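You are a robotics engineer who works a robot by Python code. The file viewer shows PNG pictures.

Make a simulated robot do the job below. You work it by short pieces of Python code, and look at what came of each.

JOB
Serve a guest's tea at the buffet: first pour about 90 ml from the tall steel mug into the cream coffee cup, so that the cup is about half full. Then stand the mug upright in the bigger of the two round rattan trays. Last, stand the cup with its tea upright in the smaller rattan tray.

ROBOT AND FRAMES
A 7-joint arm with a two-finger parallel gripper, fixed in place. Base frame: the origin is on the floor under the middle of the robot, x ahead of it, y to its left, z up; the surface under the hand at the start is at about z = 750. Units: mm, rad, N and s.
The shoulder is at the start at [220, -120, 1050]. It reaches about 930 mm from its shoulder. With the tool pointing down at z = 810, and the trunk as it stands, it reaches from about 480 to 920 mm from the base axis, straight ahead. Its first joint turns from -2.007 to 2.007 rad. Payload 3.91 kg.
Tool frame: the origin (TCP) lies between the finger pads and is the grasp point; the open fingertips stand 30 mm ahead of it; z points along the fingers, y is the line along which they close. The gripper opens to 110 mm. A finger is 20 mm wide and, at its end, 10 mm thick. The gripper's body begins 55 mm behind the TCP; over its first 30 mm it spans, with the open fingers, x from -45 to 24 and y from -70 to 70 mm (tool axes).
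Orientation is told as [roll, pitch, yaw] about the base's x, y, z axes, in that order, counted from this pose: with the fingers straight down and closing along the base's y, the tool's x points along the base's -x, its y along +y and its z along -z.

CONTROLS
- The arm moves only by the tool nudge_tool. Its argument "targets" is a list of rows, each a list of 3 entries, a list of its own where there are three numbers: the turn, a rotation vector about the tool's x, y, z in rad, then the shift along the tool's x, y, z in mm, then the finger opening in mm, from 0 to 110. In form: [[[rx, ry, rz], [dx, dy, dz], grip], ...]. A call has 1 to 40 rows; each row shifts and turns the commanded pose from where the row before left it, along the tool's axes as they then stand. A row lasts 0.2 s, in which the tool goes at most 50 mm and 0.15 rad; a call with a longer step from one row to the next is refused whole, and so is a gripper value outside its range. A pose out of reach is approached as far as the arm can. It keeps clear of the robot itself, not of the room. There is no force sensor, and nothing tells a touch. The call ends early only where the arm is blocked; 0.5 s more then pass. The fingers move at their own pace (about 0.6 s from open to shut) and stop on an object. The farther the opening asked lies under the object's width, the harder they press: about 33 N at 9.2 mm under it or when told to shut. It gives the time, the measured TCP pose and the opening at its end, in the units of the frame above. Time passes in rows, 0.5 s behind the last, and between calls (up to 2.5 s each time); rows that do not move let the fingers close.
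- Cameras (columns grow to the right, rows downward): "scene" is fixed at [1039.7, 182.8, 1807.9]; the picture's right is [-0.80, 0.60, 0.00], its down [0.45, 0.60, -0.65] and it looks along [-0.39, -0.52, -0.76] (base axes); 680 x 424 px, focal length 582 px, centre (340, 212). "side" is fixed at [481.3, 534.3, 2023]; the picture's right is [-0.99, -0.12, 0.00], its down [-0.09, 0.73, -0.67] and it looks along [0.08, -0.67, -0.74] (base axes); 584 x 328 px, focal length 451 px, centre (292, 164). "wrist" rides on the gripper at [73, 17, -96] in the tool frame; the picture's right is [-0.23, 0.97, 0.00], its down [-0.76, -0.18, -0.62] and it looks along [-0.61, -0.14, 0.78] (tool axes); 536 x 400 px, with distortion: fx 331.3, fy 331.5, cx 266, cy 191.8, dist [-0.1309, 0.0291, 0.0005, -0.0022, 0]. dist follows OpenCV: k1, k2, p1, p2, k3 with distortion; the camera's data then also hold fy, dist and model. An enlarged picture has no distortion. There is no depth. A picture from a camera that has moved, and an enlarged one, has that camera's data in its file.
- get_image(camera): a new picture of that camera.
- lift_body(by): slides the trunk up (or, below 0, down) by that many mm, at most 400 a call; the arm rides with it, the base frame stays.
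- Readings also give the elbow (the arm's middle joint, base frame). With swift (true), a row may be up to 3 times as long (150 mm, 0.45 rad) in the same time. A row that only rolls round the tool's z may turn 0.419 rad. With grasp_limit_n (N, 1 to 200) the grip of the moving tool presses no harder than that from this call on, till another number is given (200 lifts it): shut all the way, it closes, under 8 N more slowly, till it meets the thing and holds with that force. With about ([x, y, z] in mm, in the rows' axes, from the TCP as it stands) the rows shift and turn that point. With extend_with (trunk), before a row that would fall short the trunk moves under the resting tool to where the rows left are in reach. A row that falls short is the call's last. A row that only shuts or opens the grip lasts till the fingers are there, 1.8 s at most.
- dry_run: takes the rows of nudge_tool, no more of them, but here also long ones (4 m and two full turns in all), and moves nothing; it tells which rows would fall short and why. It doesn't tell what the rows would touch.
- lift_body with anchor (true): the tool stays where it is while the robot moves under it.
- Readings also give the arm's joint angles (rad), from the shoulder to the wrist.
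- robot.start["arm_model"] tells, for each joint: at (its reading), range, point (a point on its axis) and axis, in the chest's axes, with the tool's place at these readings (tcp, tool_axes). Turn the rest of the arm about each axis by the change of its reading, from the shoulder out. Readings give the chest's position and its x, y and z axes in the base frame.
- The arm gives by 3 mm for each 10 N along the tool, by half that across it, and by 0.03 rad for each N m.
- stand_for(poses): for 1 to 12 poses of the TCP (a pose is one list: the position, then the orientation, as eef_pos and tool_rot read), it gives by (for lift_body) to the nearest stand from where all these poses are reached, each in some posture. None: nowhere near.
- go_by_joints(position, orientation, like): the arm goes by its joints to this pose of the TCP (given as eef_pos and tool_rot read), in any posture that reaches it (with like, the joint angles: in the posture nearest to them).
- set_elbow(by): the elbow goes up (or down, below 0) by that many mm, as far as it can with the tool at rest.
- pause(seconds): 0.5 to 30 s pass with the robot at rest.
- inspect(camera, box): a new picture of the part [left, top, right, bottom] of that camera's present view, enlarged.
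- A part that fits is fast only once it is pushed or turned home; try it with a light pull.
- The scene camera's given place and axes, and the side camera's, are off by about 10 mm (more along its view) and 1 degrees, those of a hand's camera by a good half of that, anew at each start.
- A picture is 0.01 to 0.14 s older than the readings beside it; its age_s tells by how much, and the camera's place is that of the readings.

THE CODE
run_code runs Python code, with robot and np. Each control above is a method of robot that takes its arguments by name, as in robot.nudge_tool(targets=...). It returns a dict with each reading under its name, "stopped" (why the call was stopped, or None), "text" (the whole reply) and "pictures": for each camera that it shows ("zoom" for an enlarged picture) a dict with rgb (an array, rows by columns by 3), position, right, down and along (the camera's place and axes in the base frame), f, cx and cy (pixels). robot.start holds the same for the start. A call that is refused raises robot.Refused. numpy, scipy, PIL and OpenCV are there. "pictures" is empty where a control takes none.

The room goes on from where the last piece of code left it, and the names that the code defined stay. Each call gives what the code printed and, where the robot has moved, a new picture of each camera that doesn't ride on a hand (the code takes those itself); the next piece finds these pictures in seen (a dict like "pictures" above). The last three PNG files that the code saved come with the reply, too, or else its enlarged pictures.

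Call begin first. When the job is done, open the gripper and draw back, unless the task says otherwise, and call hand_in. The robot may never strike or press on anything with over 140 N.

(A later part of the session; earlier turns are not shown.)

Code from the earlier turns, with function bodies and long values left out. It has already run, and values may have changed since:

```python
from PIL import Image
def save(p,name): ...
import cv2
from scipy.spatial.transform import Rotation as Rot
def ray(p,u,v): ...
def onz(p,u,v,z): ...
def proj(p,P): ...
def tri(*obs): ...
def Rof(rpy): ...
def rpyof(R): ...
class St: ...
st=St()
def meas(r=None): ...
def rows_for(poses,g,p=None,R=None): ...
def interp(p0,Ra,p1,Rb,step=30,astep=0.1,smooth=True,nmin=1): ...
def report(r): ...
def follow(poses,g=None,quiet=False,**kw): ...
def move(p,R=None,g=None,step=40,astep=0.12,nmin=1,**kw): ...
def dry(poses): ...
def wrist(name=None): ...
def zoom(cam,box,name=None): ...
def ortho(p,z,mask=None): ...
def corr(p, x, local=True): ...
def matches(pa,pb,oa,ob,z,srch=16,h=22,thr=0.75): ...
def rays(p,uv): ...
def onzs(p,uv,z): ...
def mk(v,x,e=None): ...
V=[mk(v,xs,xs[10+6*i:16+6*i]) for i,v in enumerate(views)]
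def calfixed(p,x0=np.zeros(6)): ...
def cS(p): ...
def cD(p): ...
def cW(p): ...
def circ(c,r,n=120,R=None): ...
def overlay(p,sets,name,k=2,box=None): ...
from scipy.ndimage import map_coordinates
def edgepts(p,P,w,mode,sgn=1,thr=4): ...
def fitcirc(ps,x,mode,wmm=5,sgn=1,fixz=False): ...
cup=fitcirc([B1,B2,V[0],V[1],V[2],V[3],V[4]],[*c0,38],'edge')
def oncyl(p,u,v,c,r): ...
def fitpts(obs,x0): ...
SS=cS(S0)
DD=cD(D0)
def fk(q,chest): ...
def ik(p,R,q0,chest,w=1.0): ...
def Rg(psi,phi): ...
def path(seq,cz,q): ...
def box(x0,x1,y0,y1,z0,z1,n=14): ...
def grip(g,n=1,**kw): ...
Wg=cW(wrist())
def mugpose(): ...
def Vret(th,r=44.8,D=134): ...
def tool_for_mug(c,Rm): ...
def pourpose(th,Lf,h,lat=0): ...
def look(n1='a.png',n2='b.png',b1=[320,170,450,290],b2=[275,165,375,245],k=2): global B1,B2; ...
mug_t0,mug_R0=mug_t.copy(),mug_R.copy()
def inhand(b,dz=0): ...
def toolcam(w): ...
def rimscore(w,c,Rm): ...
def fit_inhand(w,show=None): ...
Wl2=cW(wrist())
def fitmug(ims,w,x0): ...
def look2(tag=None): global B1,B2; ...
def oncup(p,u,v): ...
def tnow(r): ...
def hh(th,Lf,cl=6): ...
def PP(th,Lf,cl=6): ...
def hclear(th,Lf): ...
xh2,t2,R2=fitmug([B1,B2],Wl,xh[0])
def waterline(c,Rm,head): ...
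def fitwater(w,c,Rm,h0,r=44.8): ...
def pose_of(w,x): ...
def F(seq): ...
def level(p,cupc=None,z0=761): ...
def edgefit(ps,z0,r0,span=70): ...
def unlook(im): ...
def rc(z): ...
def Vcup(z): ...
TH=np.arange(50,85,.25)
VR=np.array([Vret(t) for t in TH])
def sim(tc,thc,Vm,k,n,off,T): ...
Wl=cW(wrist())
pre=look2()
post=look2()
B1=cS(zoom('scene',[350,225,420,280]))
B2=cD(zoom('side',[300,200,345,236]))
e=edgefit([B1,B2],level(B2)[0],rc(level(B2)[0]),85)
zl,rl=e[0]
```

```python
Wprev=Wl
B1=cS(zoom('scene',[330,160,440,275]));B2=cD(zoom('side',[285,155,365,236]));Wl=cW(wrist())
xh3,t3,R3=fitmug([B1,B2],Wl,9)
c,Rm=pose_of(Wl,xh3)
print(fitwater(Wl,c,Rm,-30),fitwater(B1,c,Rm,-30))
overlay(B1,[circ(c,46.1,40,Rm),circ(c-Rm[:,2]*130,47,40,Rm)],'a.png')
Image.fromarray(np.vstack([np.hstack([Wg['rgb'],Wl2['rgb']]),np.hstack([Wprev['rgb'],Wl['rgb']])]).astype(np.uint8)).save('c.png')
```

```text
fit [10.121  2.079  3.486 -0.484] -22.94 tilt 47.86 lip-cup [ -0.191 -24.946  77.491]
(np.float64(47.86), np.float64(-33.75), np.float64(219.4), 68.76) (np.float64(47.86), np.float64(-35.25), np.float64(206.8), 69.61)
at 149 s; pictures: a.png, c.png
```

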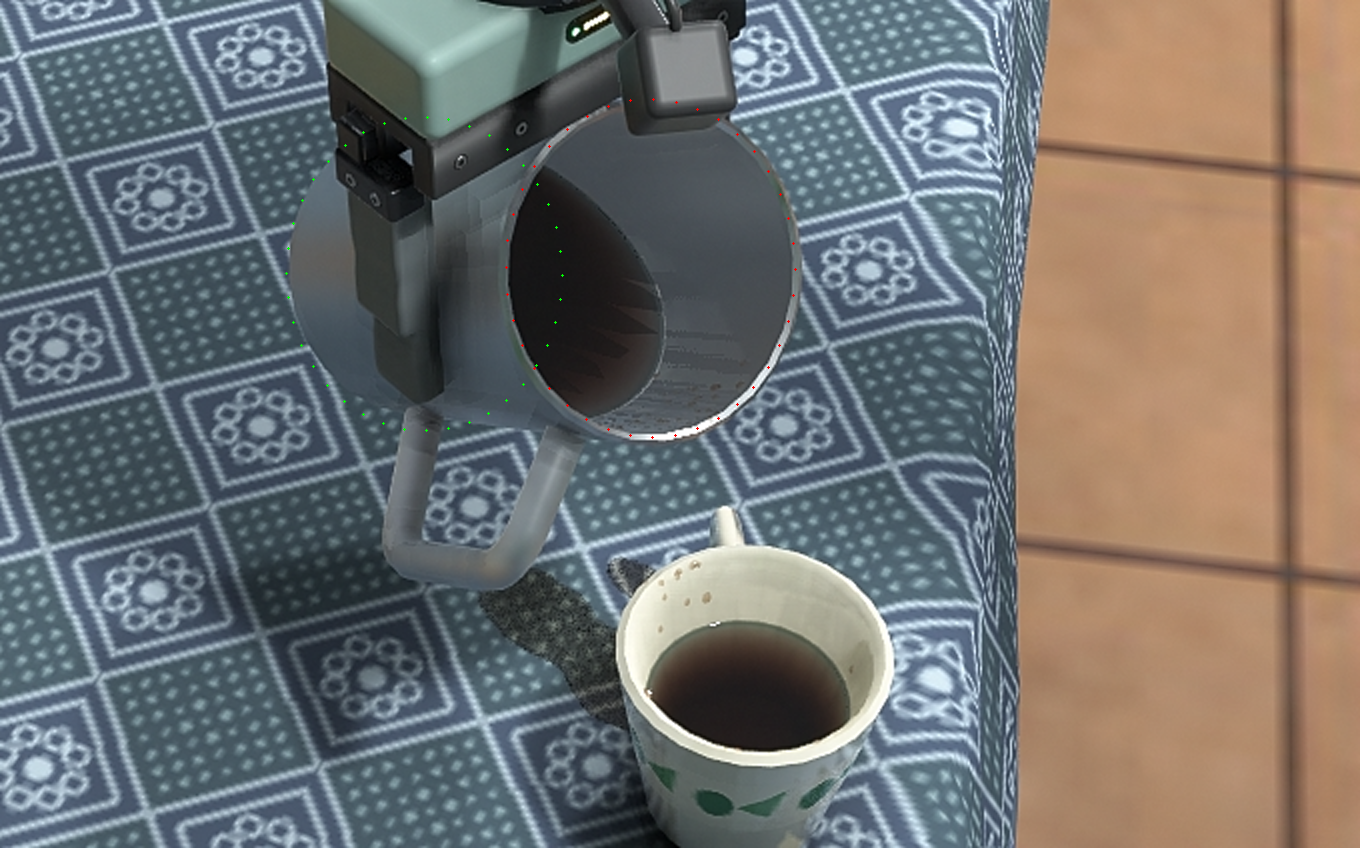

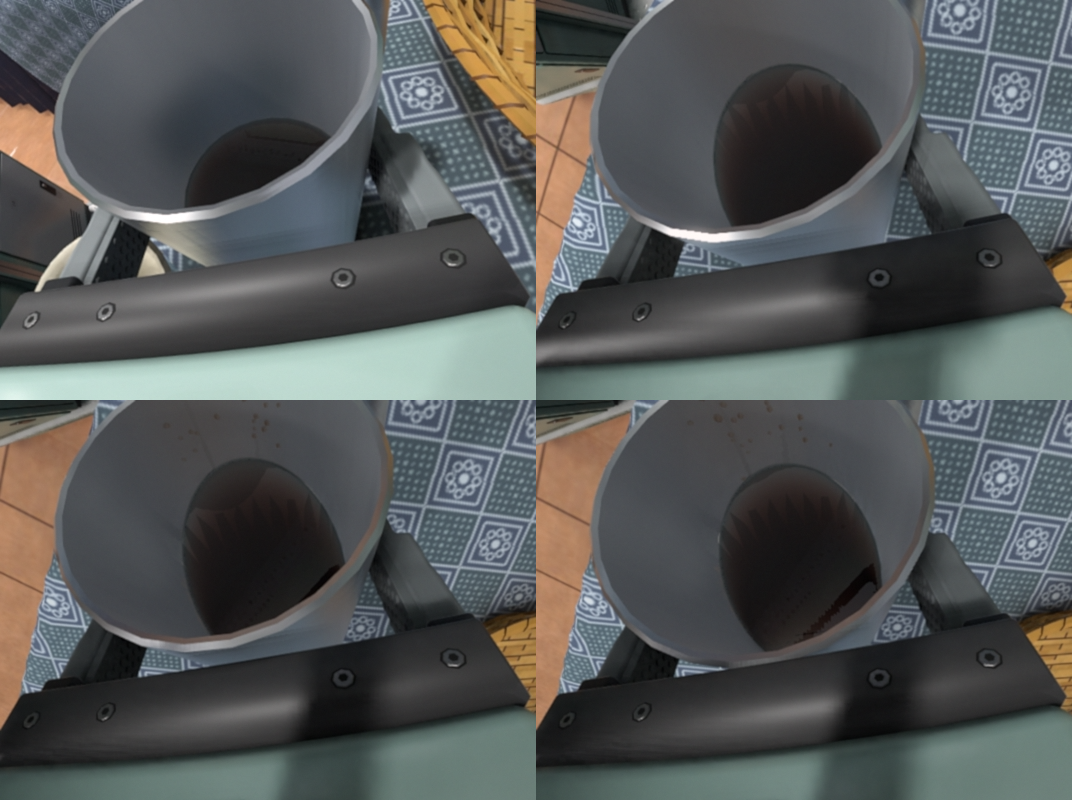

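```python
mug_t,mug_R=t3,R3;xh=xh3
dry([PP(58,10,9),PP(64,18),PP(73,12)])
move(*PP(56,5,10),step=6,astep=0.015,quiet=True)
move(*PP(64.5,18,7),step=4,astep=0.012)
robot.pause(seconds=3)
B1=cS(zoom('scene',[345,185,435,280]));B2=cD(zoom('side',[290,170,355,238]));Wl=cW(wrist())
xh4,t4,R4=fitmug([B1,B2],Wl,10)
c,Rm=pose_of(Wl,xh4)
for w in (Wl,B1,B2): print(fitwater(w,c,Rm,-11))
for p,n in ((B1,'a'),(B2,'b'),(Wl,'c')): overlay(p,[circ(c,46.1,40,Rm),circ(cup[:3],cup[3],40),waterline(c,Rm,-6)],n+'.png')
```

```text
every row is in reach
t 156.6 pos [ 488.6 -384.1  892.8] rot [-0.001, -0.166, -1.565] gap 91.5 stop None | err [-1.325 -0.494  1.141] [0.021 0.059 0.19 ]
   q [0.421, 0.407, -0.328, 2.334, 0.012, 0.311, 0.838] elbow [379.3, -207.2, 1385.3] chest [220.4, -0.7, 1050.1]
fit [ 9.801  3.48   2.207 -2.004] -19.63 tilt 64.8 lip-cup [-1.882 19.055 37.449]
(np.float64(64.8), np.float64(-9.0), np.float64(189.6), 70.79)
(np.float64(64.8), np.float64(0.0), np.float64(281.0), 64.8)
(np.float64(64.8), np.float64(0.25), np.float64(283.8), 64.63)
at 160 s; pictures: scene, side, a.png, b.png, c.png
```

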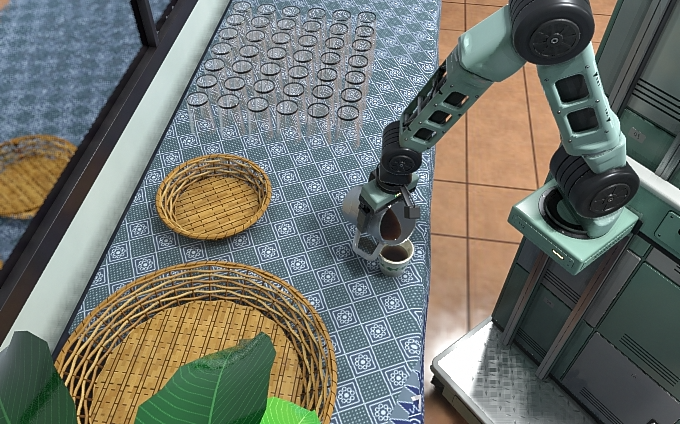

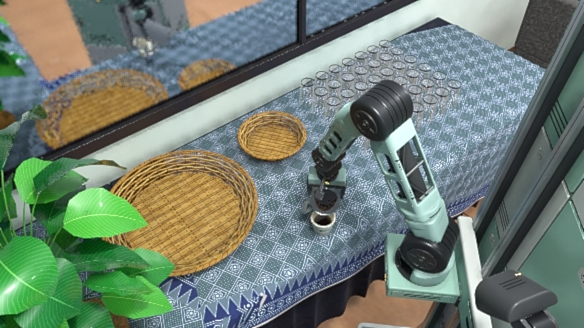

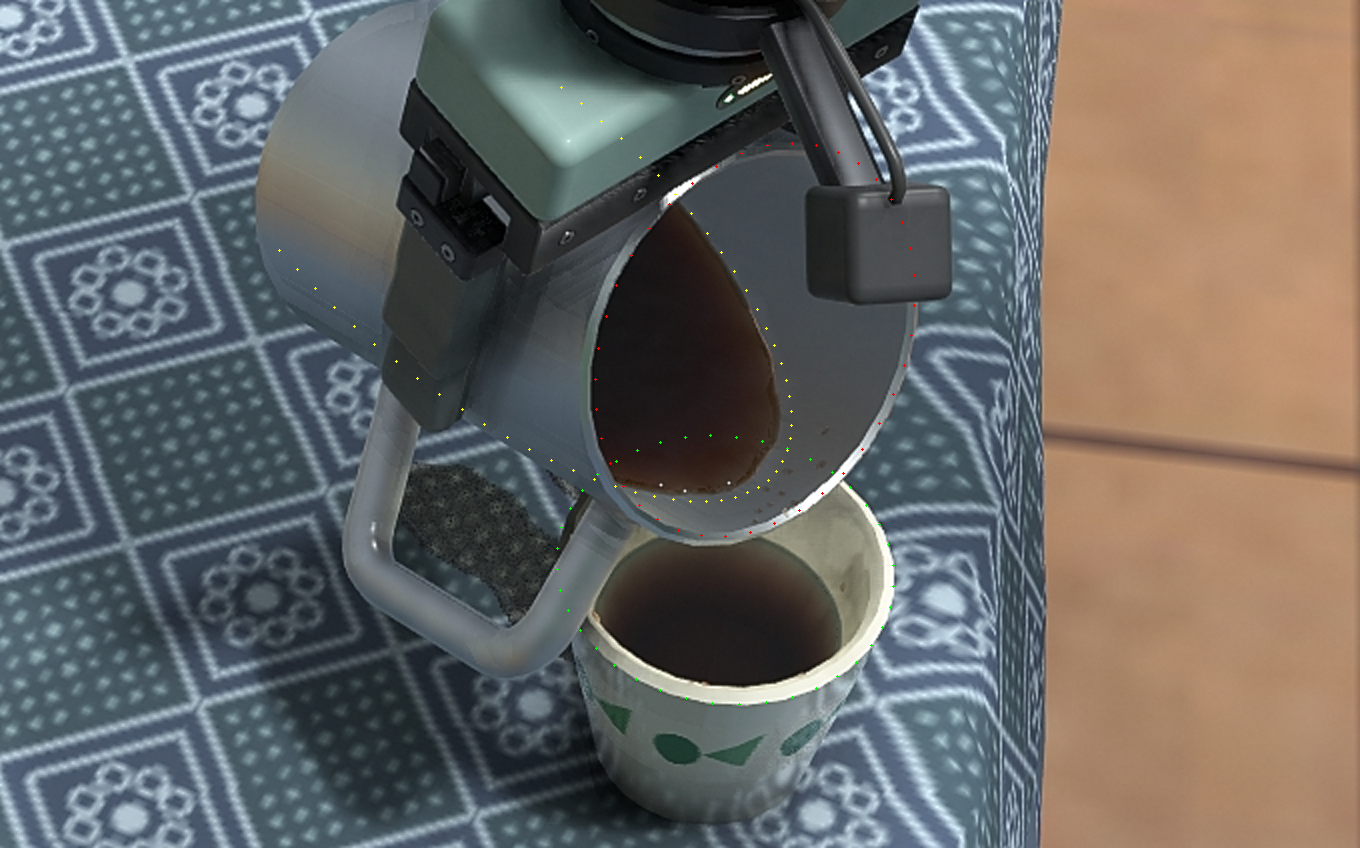

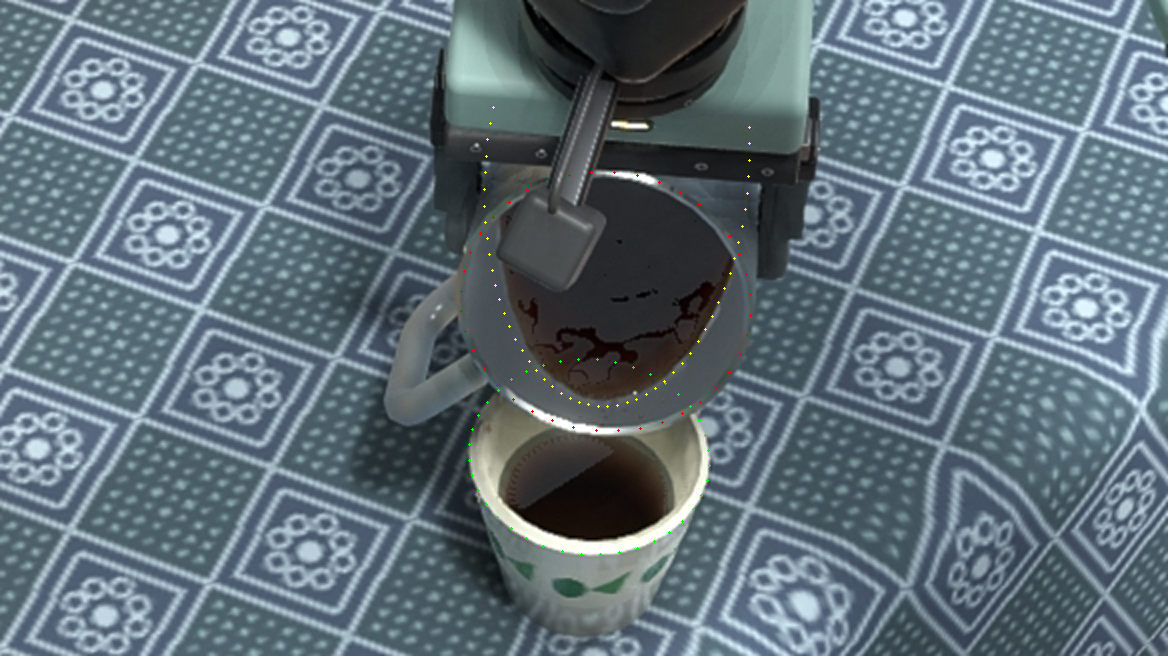

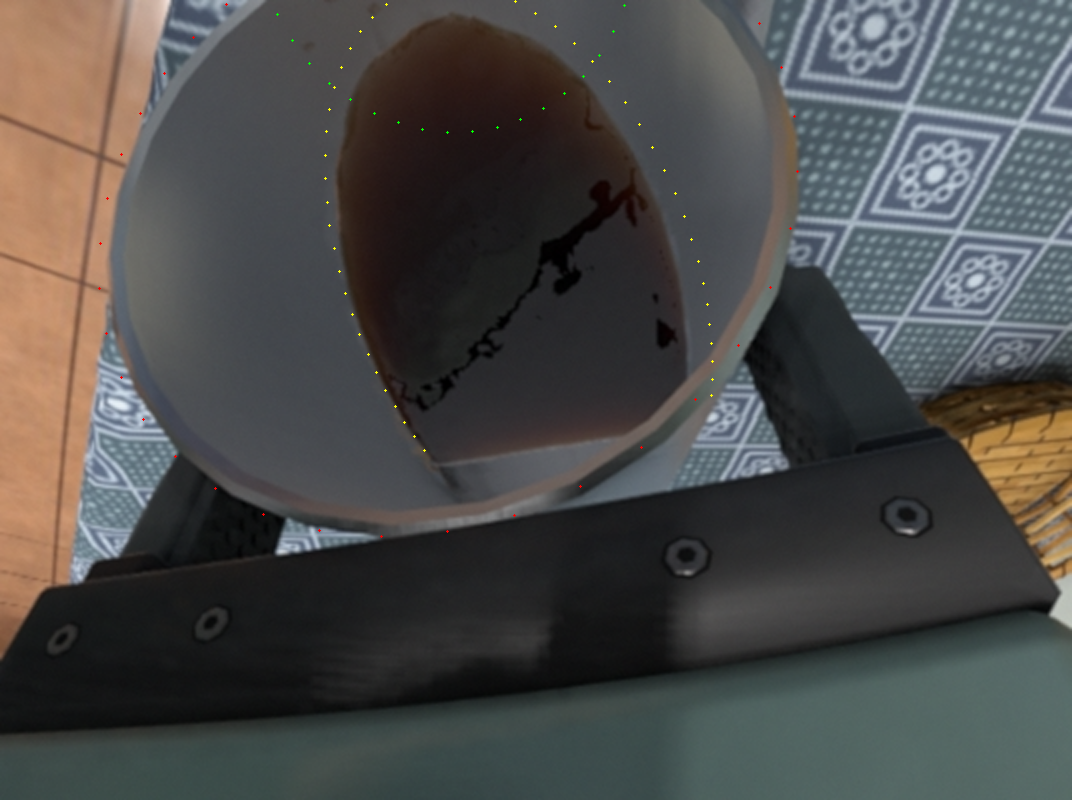

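```python
def PP(th,Lf,cl=6): return pourpose(th,Lf,hh(th,Lf,cl),lat=-2.5)
Vm=200.;off=np.interp(-Vm,-VR,TH)-69.5
best=None
for pk in np.arange(71,74,.1):
    prof=[65.5,68,pk-1.5,pk-.3,pk,pk-8.3,61.5];t2=np.arange(len(prof)+1)*.2
    v=np.mean([sim(t2,[64.5]+prof,Vm,k,2,off,3)[1][-1] for k in (45,84)])
    if best is None or abs(v-13)<abs(best[0]-13): best=(v,prof)
print(best);prof=best[1]
F([(t,L,cl) for t,L,cl in zip(prof+[61],(18,17,15.5,14,14,25,30,31),(6,6,5.5,5.5,5.5,6,6,6))])
robot.pause(seconds=3)
move(*pourpose(52,-25,70),step=6,astep=0.02)
robot.pause(seconds=2)
post2=look2();Image.fromarray(np.vstack([post,post2])).save('c.png')
B1=cS(zoom('scene',[350,225,420,280]));B2=cD(zoom('side',[300,200,345,236]))
print(level(B1),level(B2));e=edgefit([B1,B2],level(B2)[0],rc(level(B2)[0]),85);print(e,Vcup(e[0][0]))
zl,rl=e[0]
overlay(B1,[circ([*cup[:2],zl],rl,40),circ([*cup[:2],824],35.5,40)],'a.png')
```

```text
(np.float64(13.316992032763608), [65.5, 68, np.float64(71.09999999999991), np.float64(72.29999999999991), np.float64(72.59999999999991), np.float64(64.29999999999991), 61.5])
(161.6, np.float64(60.98), array([ 1. , 31.7, 47.3]))
t 168.3 pos [ 488.3 -430.8  910.6] rot [0.004, 0.058, -1.566] gap 91.5 stop None | err [-0.625  1.086  0.622] [ 0.357 -0.197  0.133]
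   q [0.777, 0.45, -0.122, 2.108, 0.15, 0.632, 0.557] elbow [359.9, -261.4, 1375.0] chest [220.4, -0.9, 1050.2]
(np.float64(803.75), np.float64(91.4)) (np.float64(803.75), np.float64(91.4))
(array([804.243,  30.615]), np.float64(0.09828771624550647)) 92.92029171854075
at 170 s; pictures: scene, side, c.png, a.png
```

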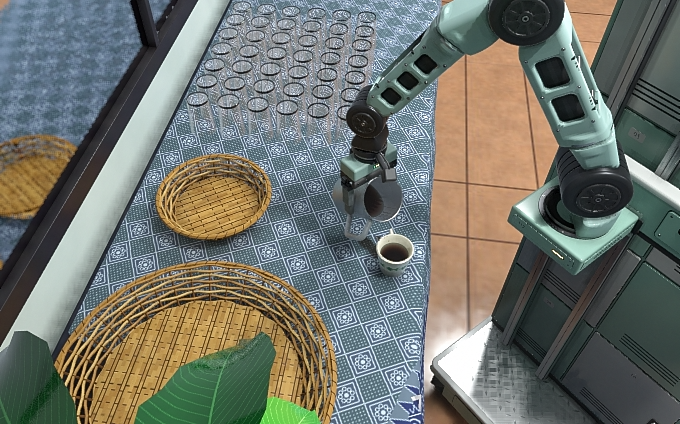

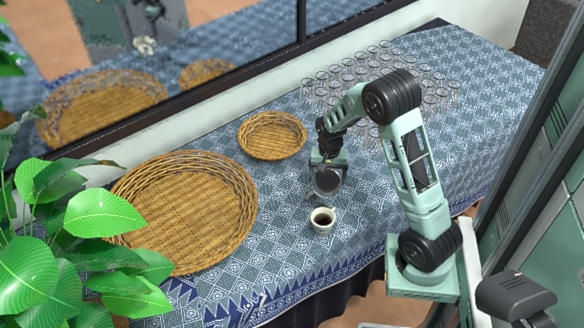

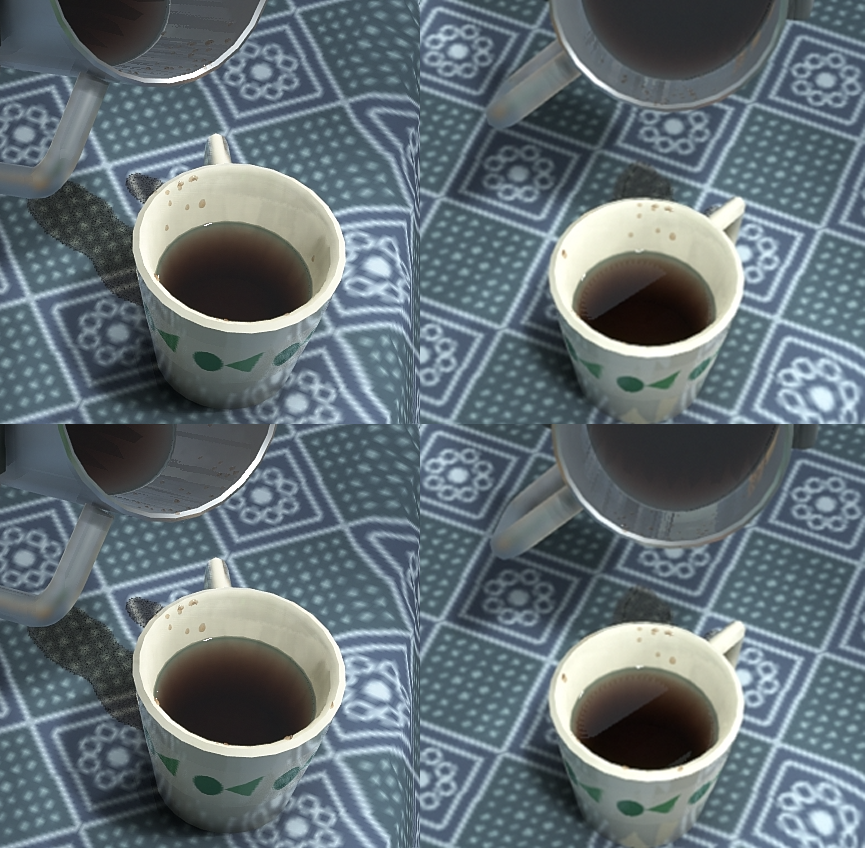

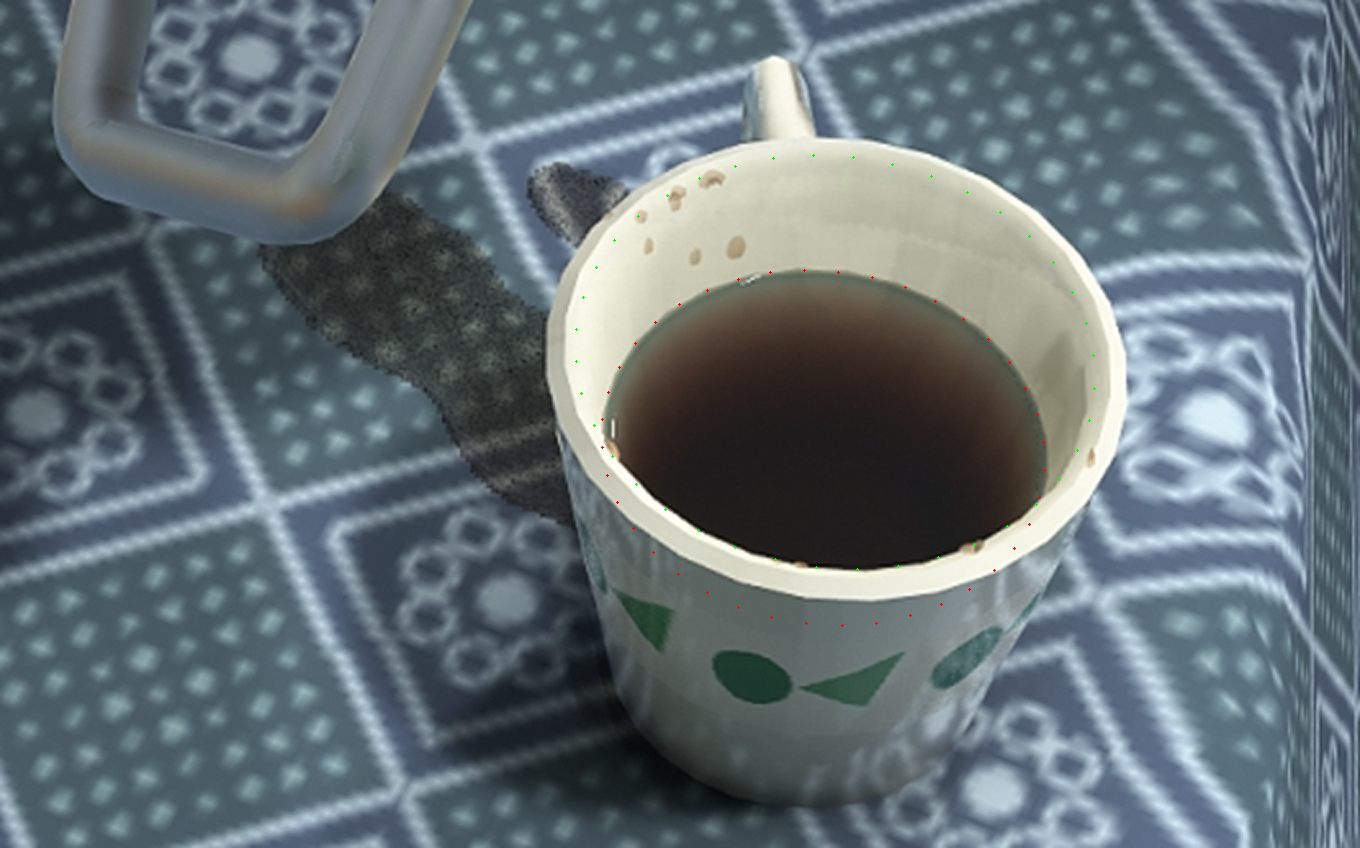

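```python
move(*pourpose(0,-70,175),step=14,astep=0.05)
robot.pause(seconds=1.5)
c,Rm=mugpose();print(c)
def boxat(p,P,w,h=None):
    u,v=proj(p,P)[0];h=h or w;H,W=p['rgb'].shape[:2];return [max(0,u-w),max(0,v-h),min(W,u+w),min(H,v+h)]
B1=cS(zoom('scene',boxat(SS,c-[0,0,45],55)));B2=cD(zoom('side',boxat(DD,c-[0,0,45],38)));Wl=cW(wrist())
xh5,t5,R5=fitmug([B1,B2],Wl,9)
c,Rm=pose_of(Wl,xh5)
for p,n in ((B1,'a'),(B2,'b')): overlay(p,[circ(c,46.1,40,Rm),circ(c-Rm[:,2]*132,47,40,Rm)],n+'.png')
save(Wl,'c.png')
for a in ((265,332),(320,420)):
    for b in ((146,224),(173,266),(126,167),(172,305)): print(a,b,tri((SS,*a),(DD,*b)))
```

```text
t 176.6 pos [ 487.6 -458.8  948.3] rot [0.002, 0.958, -1.567] gap 91.5 stop None | err [-1.325  1.129  0.046] [-0.078  0.055  0.068]
   q [1.093, 0.826, 0.012, 1.532, 0.387, 1.669, 0.34] elbow [359.5, -392.0, 1282.4] chest [220.4, -1.2, 1050.2]
[ 491.592 -446.103  999.025]
fit [8.95  2.128 2.238 0.322] -25.21 tilt 1.25 lip-cup [ -2.598 -66.949 173.555]
(265, 332) (146, 224) (array([ 905.507, -105.361, 1133.008]), [54.0, 54.0])
(265, 332) (173, 266) (array([ 871.562, -125.17 ,  997.261]), [98.7, 98.7])
(265, 332) (126, 167) (array([ 925.255,  -89.648, 1277.57 ]), [0.3, 0.3])
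(265, 332) (172, 305) (array([ 860.511,  -58.106, 1025.499]), [146.5, 146.5])
(320, 420) (146, 224) (array([ 900.54 ,  -34.27 , 1136.489]), [5.0, 5.0])
(320, 420) (173, 266) (array([870.691, -66.756, 945.518]), [24.1, 24.1])
(320, 420) (126, 167) (array([ 916.209,  -12.506, 1312.19 ]), [43.5, 43.5])
(320, 420) (172, 305) (array([864.472, -39.769, 877.367]), [70.6, 70.6])
at 178 s; pictures: scene, side, a.png, b.png, c.png
```

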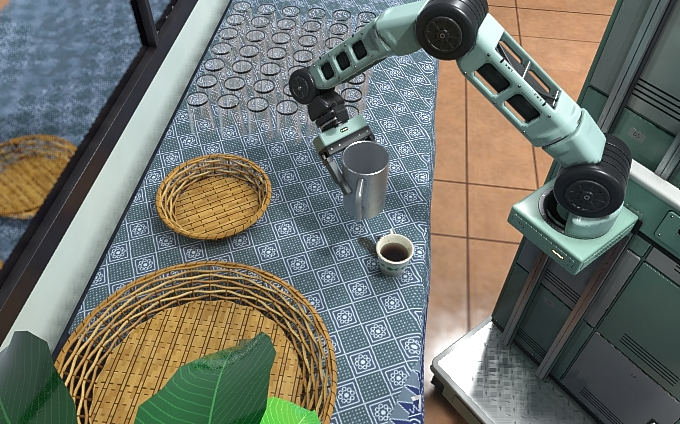

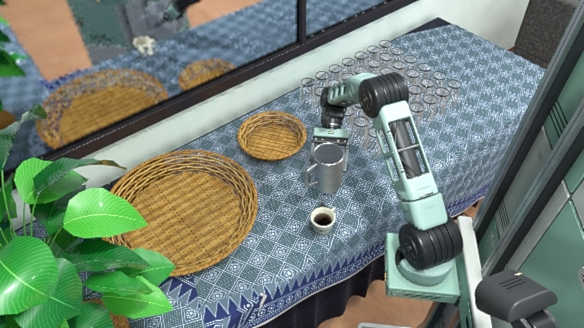

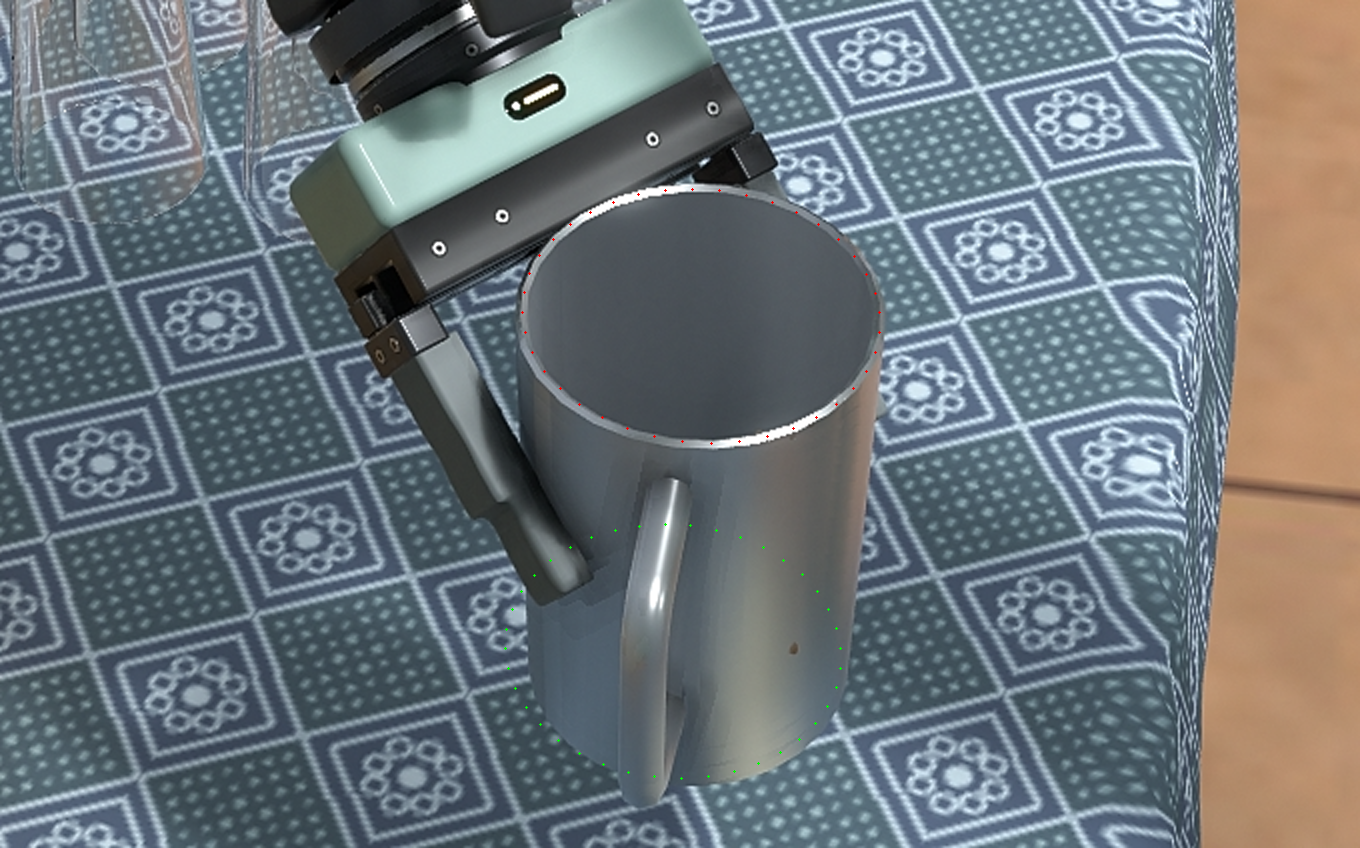

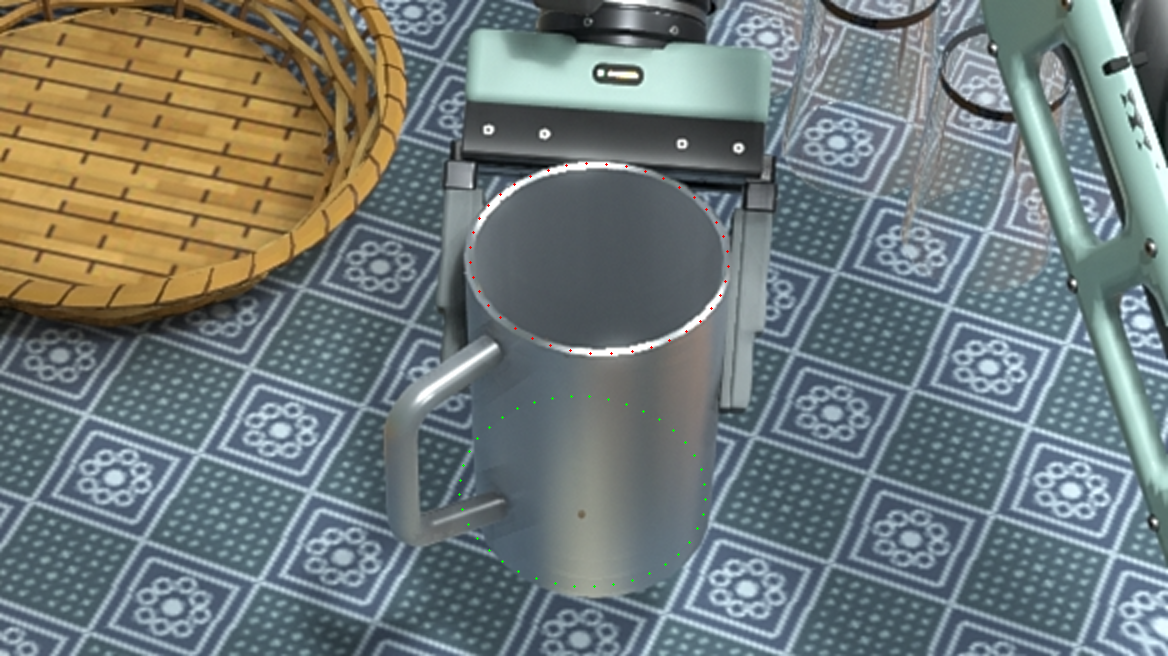

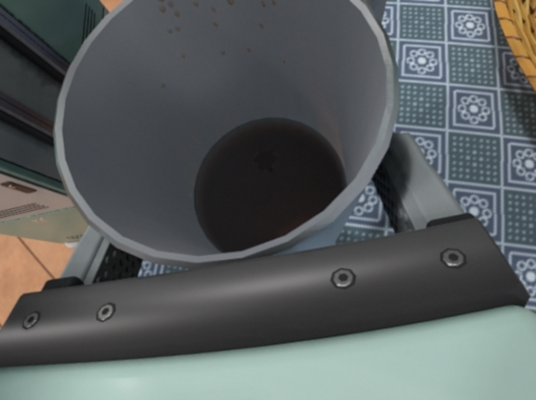

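```python
def zsweep(pa,pb,c,half=45):
    X,Y=np.meshgrid(np.arange(-half,half,.7),np.arange(-half,half,.7));out=[]
    gs=[np.asarray(p['rgb']).astype(np.float32).mean(2) for p in (pa,pb)]
    for z in np.arange(750,775,.5):
        P=np.c_[X.ravel()+c[0],Y.ravel()+c[1],np.full(X.size,z)];f=[]
        for p,g in zip((pa,pb),gs):
            uv=proj(p,P);a=map_coordinates(g,[uv[:,1],uv[:,0]],order=1,mode='nearest').reshape(X.shape)
            f.append((cv2.GaussianBlur(a,(0,0),1.5)-cv2.GaussianBlur(a,(0,0),8)).ravel())
        out.append((round(float(np.corrcoef(*f)[0,1]),2),float(z)))
    return sorted(out)[::-1][:2]
T1=cS(zoom('scene',[110,280,270,400]));T2=cD(zoom('side',[140,170,240,250]))
print('big',zsweep(T1,T2,(950,-420),35),zsweep(V[6],T2,(940,-370)),zsweep(V[6],T1,(950,-420),35))
U1=cS(zoom('scene',[150,145,280,245]));U2=cD(zoom('side',[232,105,312,165]))
print('small',zsweep(U1,U2,(710,-730),35),zsweep(V[5],U2,(715,-725)),zsweep(V[5],U1,(705,-725),35))
mug_t=(t5+t3)/2+[0,-.8,0];mug_R=Rot.from_euler('y',10.2,degrees=True).as_matrix()@mug_R0
def upright(x,y,zb,psi): return tool_for_mug(np.array([x,y,zb+139.6]),Rot.from_euler('z',psi,degrees=True).as_matrix())
seq=[upright(700,-430,880,55),upright(935,-355,860,25),upright(935,-355,765,25)]
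dry(seq);path([(str(i),s) for i,s in enumerate(seq)],1050,np.array(st.last['joint angles']))
```

```text
big [(0.94, 762.5), (0.94, 762.0)] [(0.95, 762.5), (0.95, 762.0)] [(0.88, 762.0), (0.87, 762.5)]
small [(1.0, 762.5), (1.0, 762.0)] [(0.97, 764.0), (0.97, 763.5)] [(0.96, 764.0), (0.96, 763.5)]
every row is in reach
  0 [0.928 0.836 0.067 1.446 0.895 1.336 0.861] err 0.0 elbow [ 408. -365. 1278.] wrist [ 594. -577. 1087.]
  1 [0.57  0.965 0.104 1.245 1.223 0.71  1.272] err 0.0 elbow [ 505. -298. 1237.] wrist [ 769. -429. 1067.]
  2 [0.603 1.132 0.166 1.219 1.31  0.645 1.079] err 0.0 elbow [ 522. -320. 1179.] wrist [ 769. -429.  972.]
at 178 s; pictures: scene, side, 199_zoom.png, 200_zoom.png, 201_zoom.png
```

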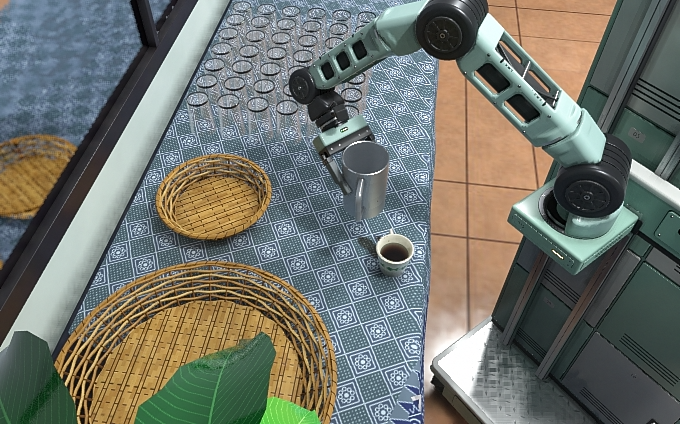

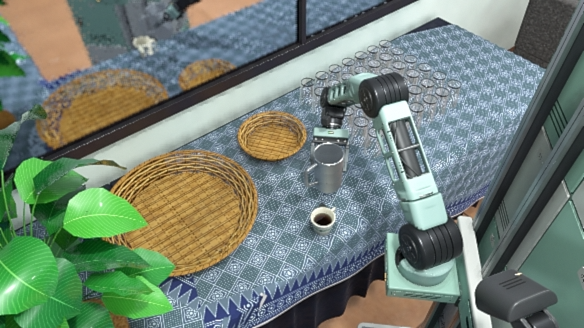

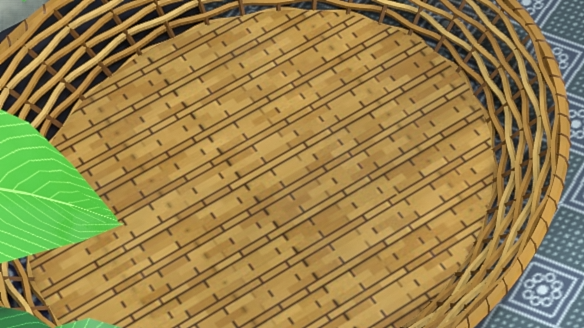

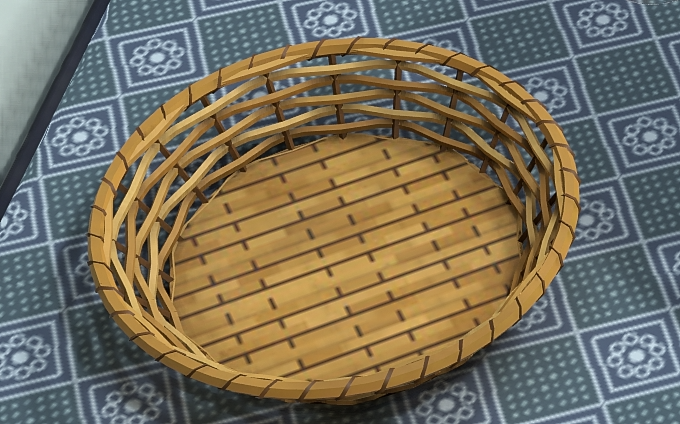

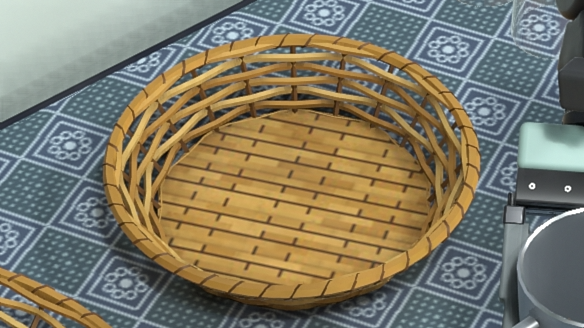

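```python
move(*upright(700,-430,880,55),step=25,astep=0.08,quiet=True)
move(*upright(935,-355,860,25),step=25,astep=0.08,quiet=True)
move(*upright(935,-355,773,25),step=14)
c,Rm=mugpose();print(c)
B1=cS(zoom('scene',boxat(SS,c-[0,0,45],65)));B2=cD(zoom('side',boxat(DD,c-[0,0,45],42)));Wl=cW(wrist())
xh6,t6,R6=fitmug([B2],Wl,10)
for p,n in ((B1,'a'),(B2,'b')): overlay(p,[circ(c,46.1,40,Rm),circ(c-Rm[:,2]*134,46,40,Rm)],n+'.png')
save(Wl,'c.png')
```

```text
t 187.9 pos [ 919.7 -356.5  863.1] rot [-0.002, 0.96, -2.704] gap 91.1 stop None | err [-1.882  1.96   1.007] [ 0.218 -0.026  0.111]
   q [0.606, 1.11, 0.173, 1.236, 1.304, 0.642, 1.087] elbow [518.7, -320.8, 1185.0] chest [220.9, -0.9, 1050.1]
[ 933.088 -353.206  913.625]
fit [ 8.361  2.328  1.777 -2.209] -14.44 tilt 1.73 lip-cup [482.5    -3.064  89.587]
at 188 s; pictures: scene, side, a.png, b.png, c.png
```

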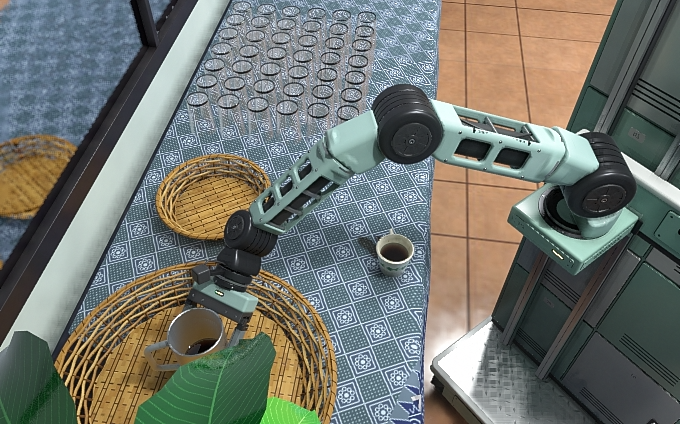

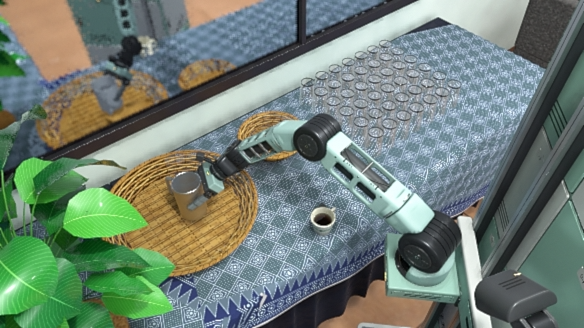

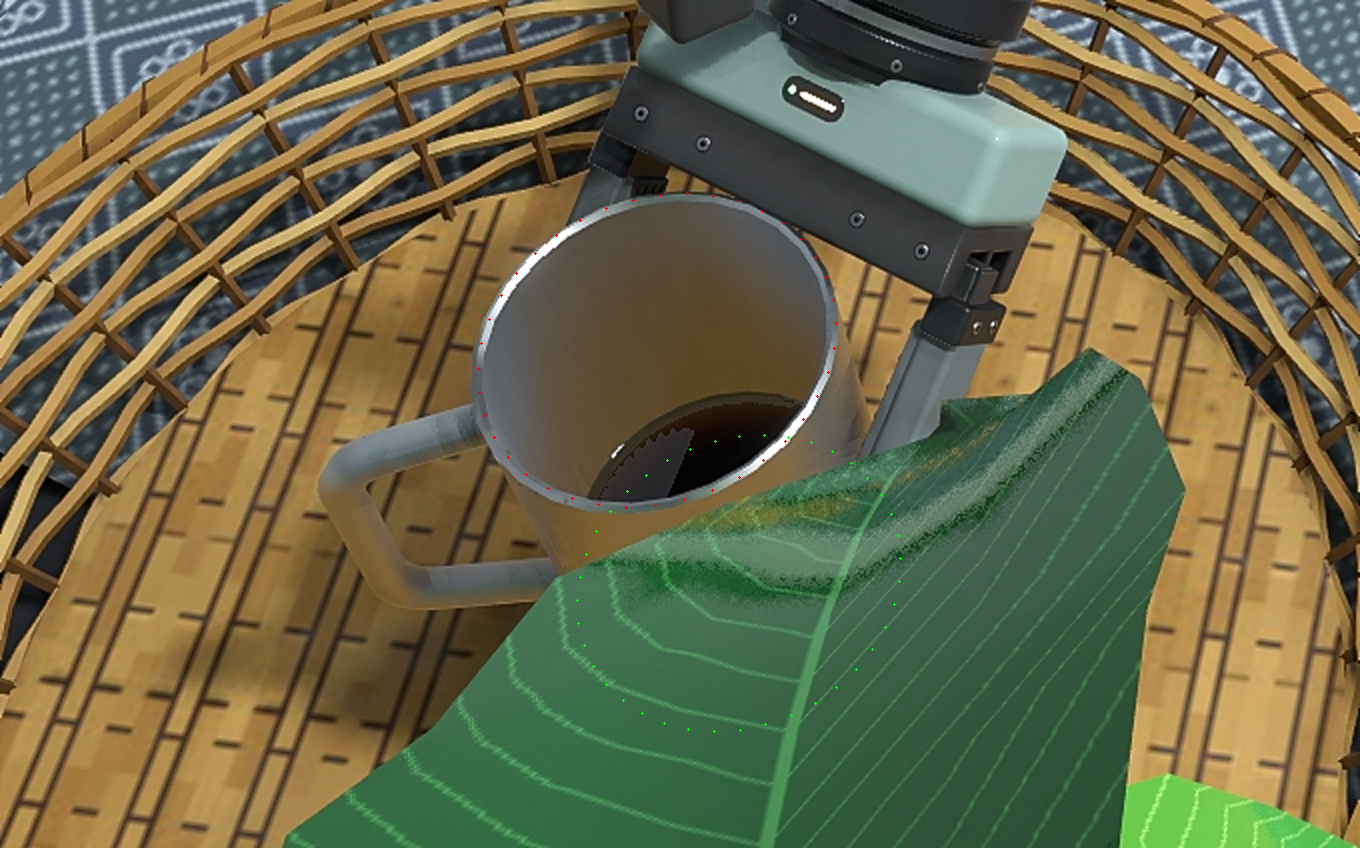

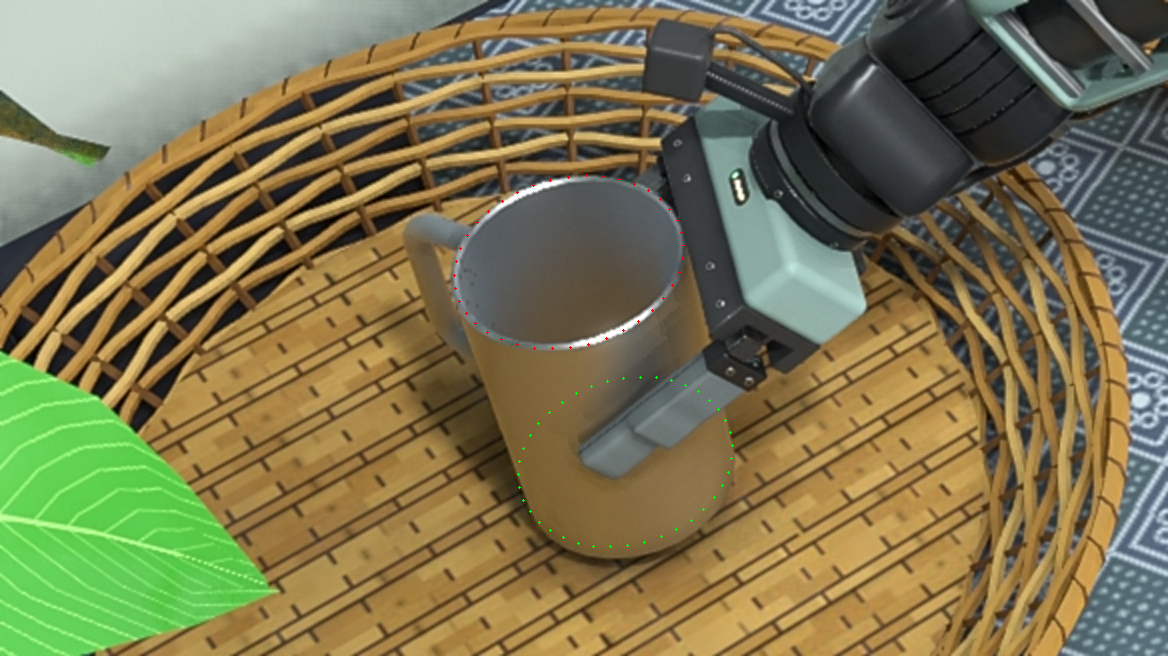

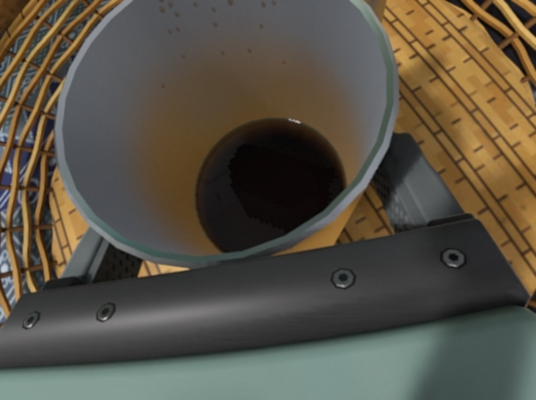

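```python
for zb in (765,762,760):
    move(*upright(935,-355,zb,25),step=3,nmin=2);print(mugpose()[0])
for g in (88,96,110): grip(g)
robot.pause(seconds=1)
c,Rm=mugpose()
B1=cS(zoom('scene',boxat(SS,c-[0,0,45],65)));B2=cD(zoom('side',boxat(DD,c-[0,0,45],42)));Wl=cW(wrist())
m3=fitcirc([B1,B2],[c[0],c[1],902,46.2],'ridge')
pm,Rq=meas();print('axis in tool',Rq.T@(m3[:3]-[0,0,57]-pm))
overlay(B2,[circ(m3[:3],46.1,40),circ([*m3[:2],766],46,40)],'b.png');save(Wl,'c.png')
```

```text
t 189.3 pos [ 921.6 -357.5  855.1] rot [-0.004, 0.96, -2.704] gap 91.1 stop None | err [0.018 0.96  1.007] [0.277 0.002 0.205]
   q [0.609, 1.126, 0.178, 1.229, 1.309, 0.639, 1.075] elbow [520.9, -320.0, 1180.3] chest [220.9, -0.9, 1050.1]
[ 935.008 -354.236  905.622]
t 189.9 pos [ 921.3 -356.1  852.6] rot [0.014, 0.964, -2.692] gap 91.1 stop None | err [-0.282  2.36   1.507] [-0.158 -0.457  0.047]
   q [0.613, 1.127, 0.185, 1.232, 1.318, 0.632, 1.054] elbow [521.6, -323.4, 1181.0] chest [220.8, -0.9, 1050.2]
[ 934.311 -352.49   903.202]
t 190.4 pos [ 921.5 -356.2  852.6] rot [0.009, 0.963, -2.694] gap 91.1 stop None | err [-0.082  2.26   3.507] [-0.035 -0.335  0.167]
   q [0.611, 1.129, 0.183, 1.229, 1.314, 0.634, 1.059] elbow [520.0, -322.2, 1180.1] chest [220.5, -0.7, 1050.3]
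[ 934.612 -352.67   903.182]
t 191.1 pos [ 921.5 -356.   852.5] rot [0.016, 0.963, -2.689] gap 91.2 stop None | err [-0.082  2.46   3.407] [-0.241 -0.434  0.125]
   q [0.613, 1.129, 0.185, 1.23, 1.316, 0.632, 1.052] elbow [521.0, -324.7, 1181.0] chest [220.5, -0.7, 1050.2]
t 191.8 pos [ 921.1 -357.2  851.4] rot [-0.002, 0.959, -2.704] gap 95.6 stop None | err [-0.482  1.26   2.307] [0.194 0.026 0.111]
   q [0.609, 1.133, 0.18, 1.223, 1.309, 0.639, 1.07] elbow [517.8, -319.1, 1179.6] chest [220.6, -0.8, 1050.2]
t 192.6 pos [ 921.  -357.4  851.1] rot [-0.002, 0.959, -2.705] gap 109.5 stop None | err [-0.582  1.06   2.007] [0.194 0.026 0.053]
   q [0.609, 1.133, 0.178, 1.223, 1.309, 0.639, 1.072] elbow [517.8, -319.1, 1179.6] chest [220.6, -0.8, 1050.2]
[ 932.568 -350.286  901.769   46.16 ] 0.3355684692854801 [81, 84]
axis in tool [ 2.566 -1.526 14.684]
at 194 s; pictures: scene, side, b.png, c.png
```

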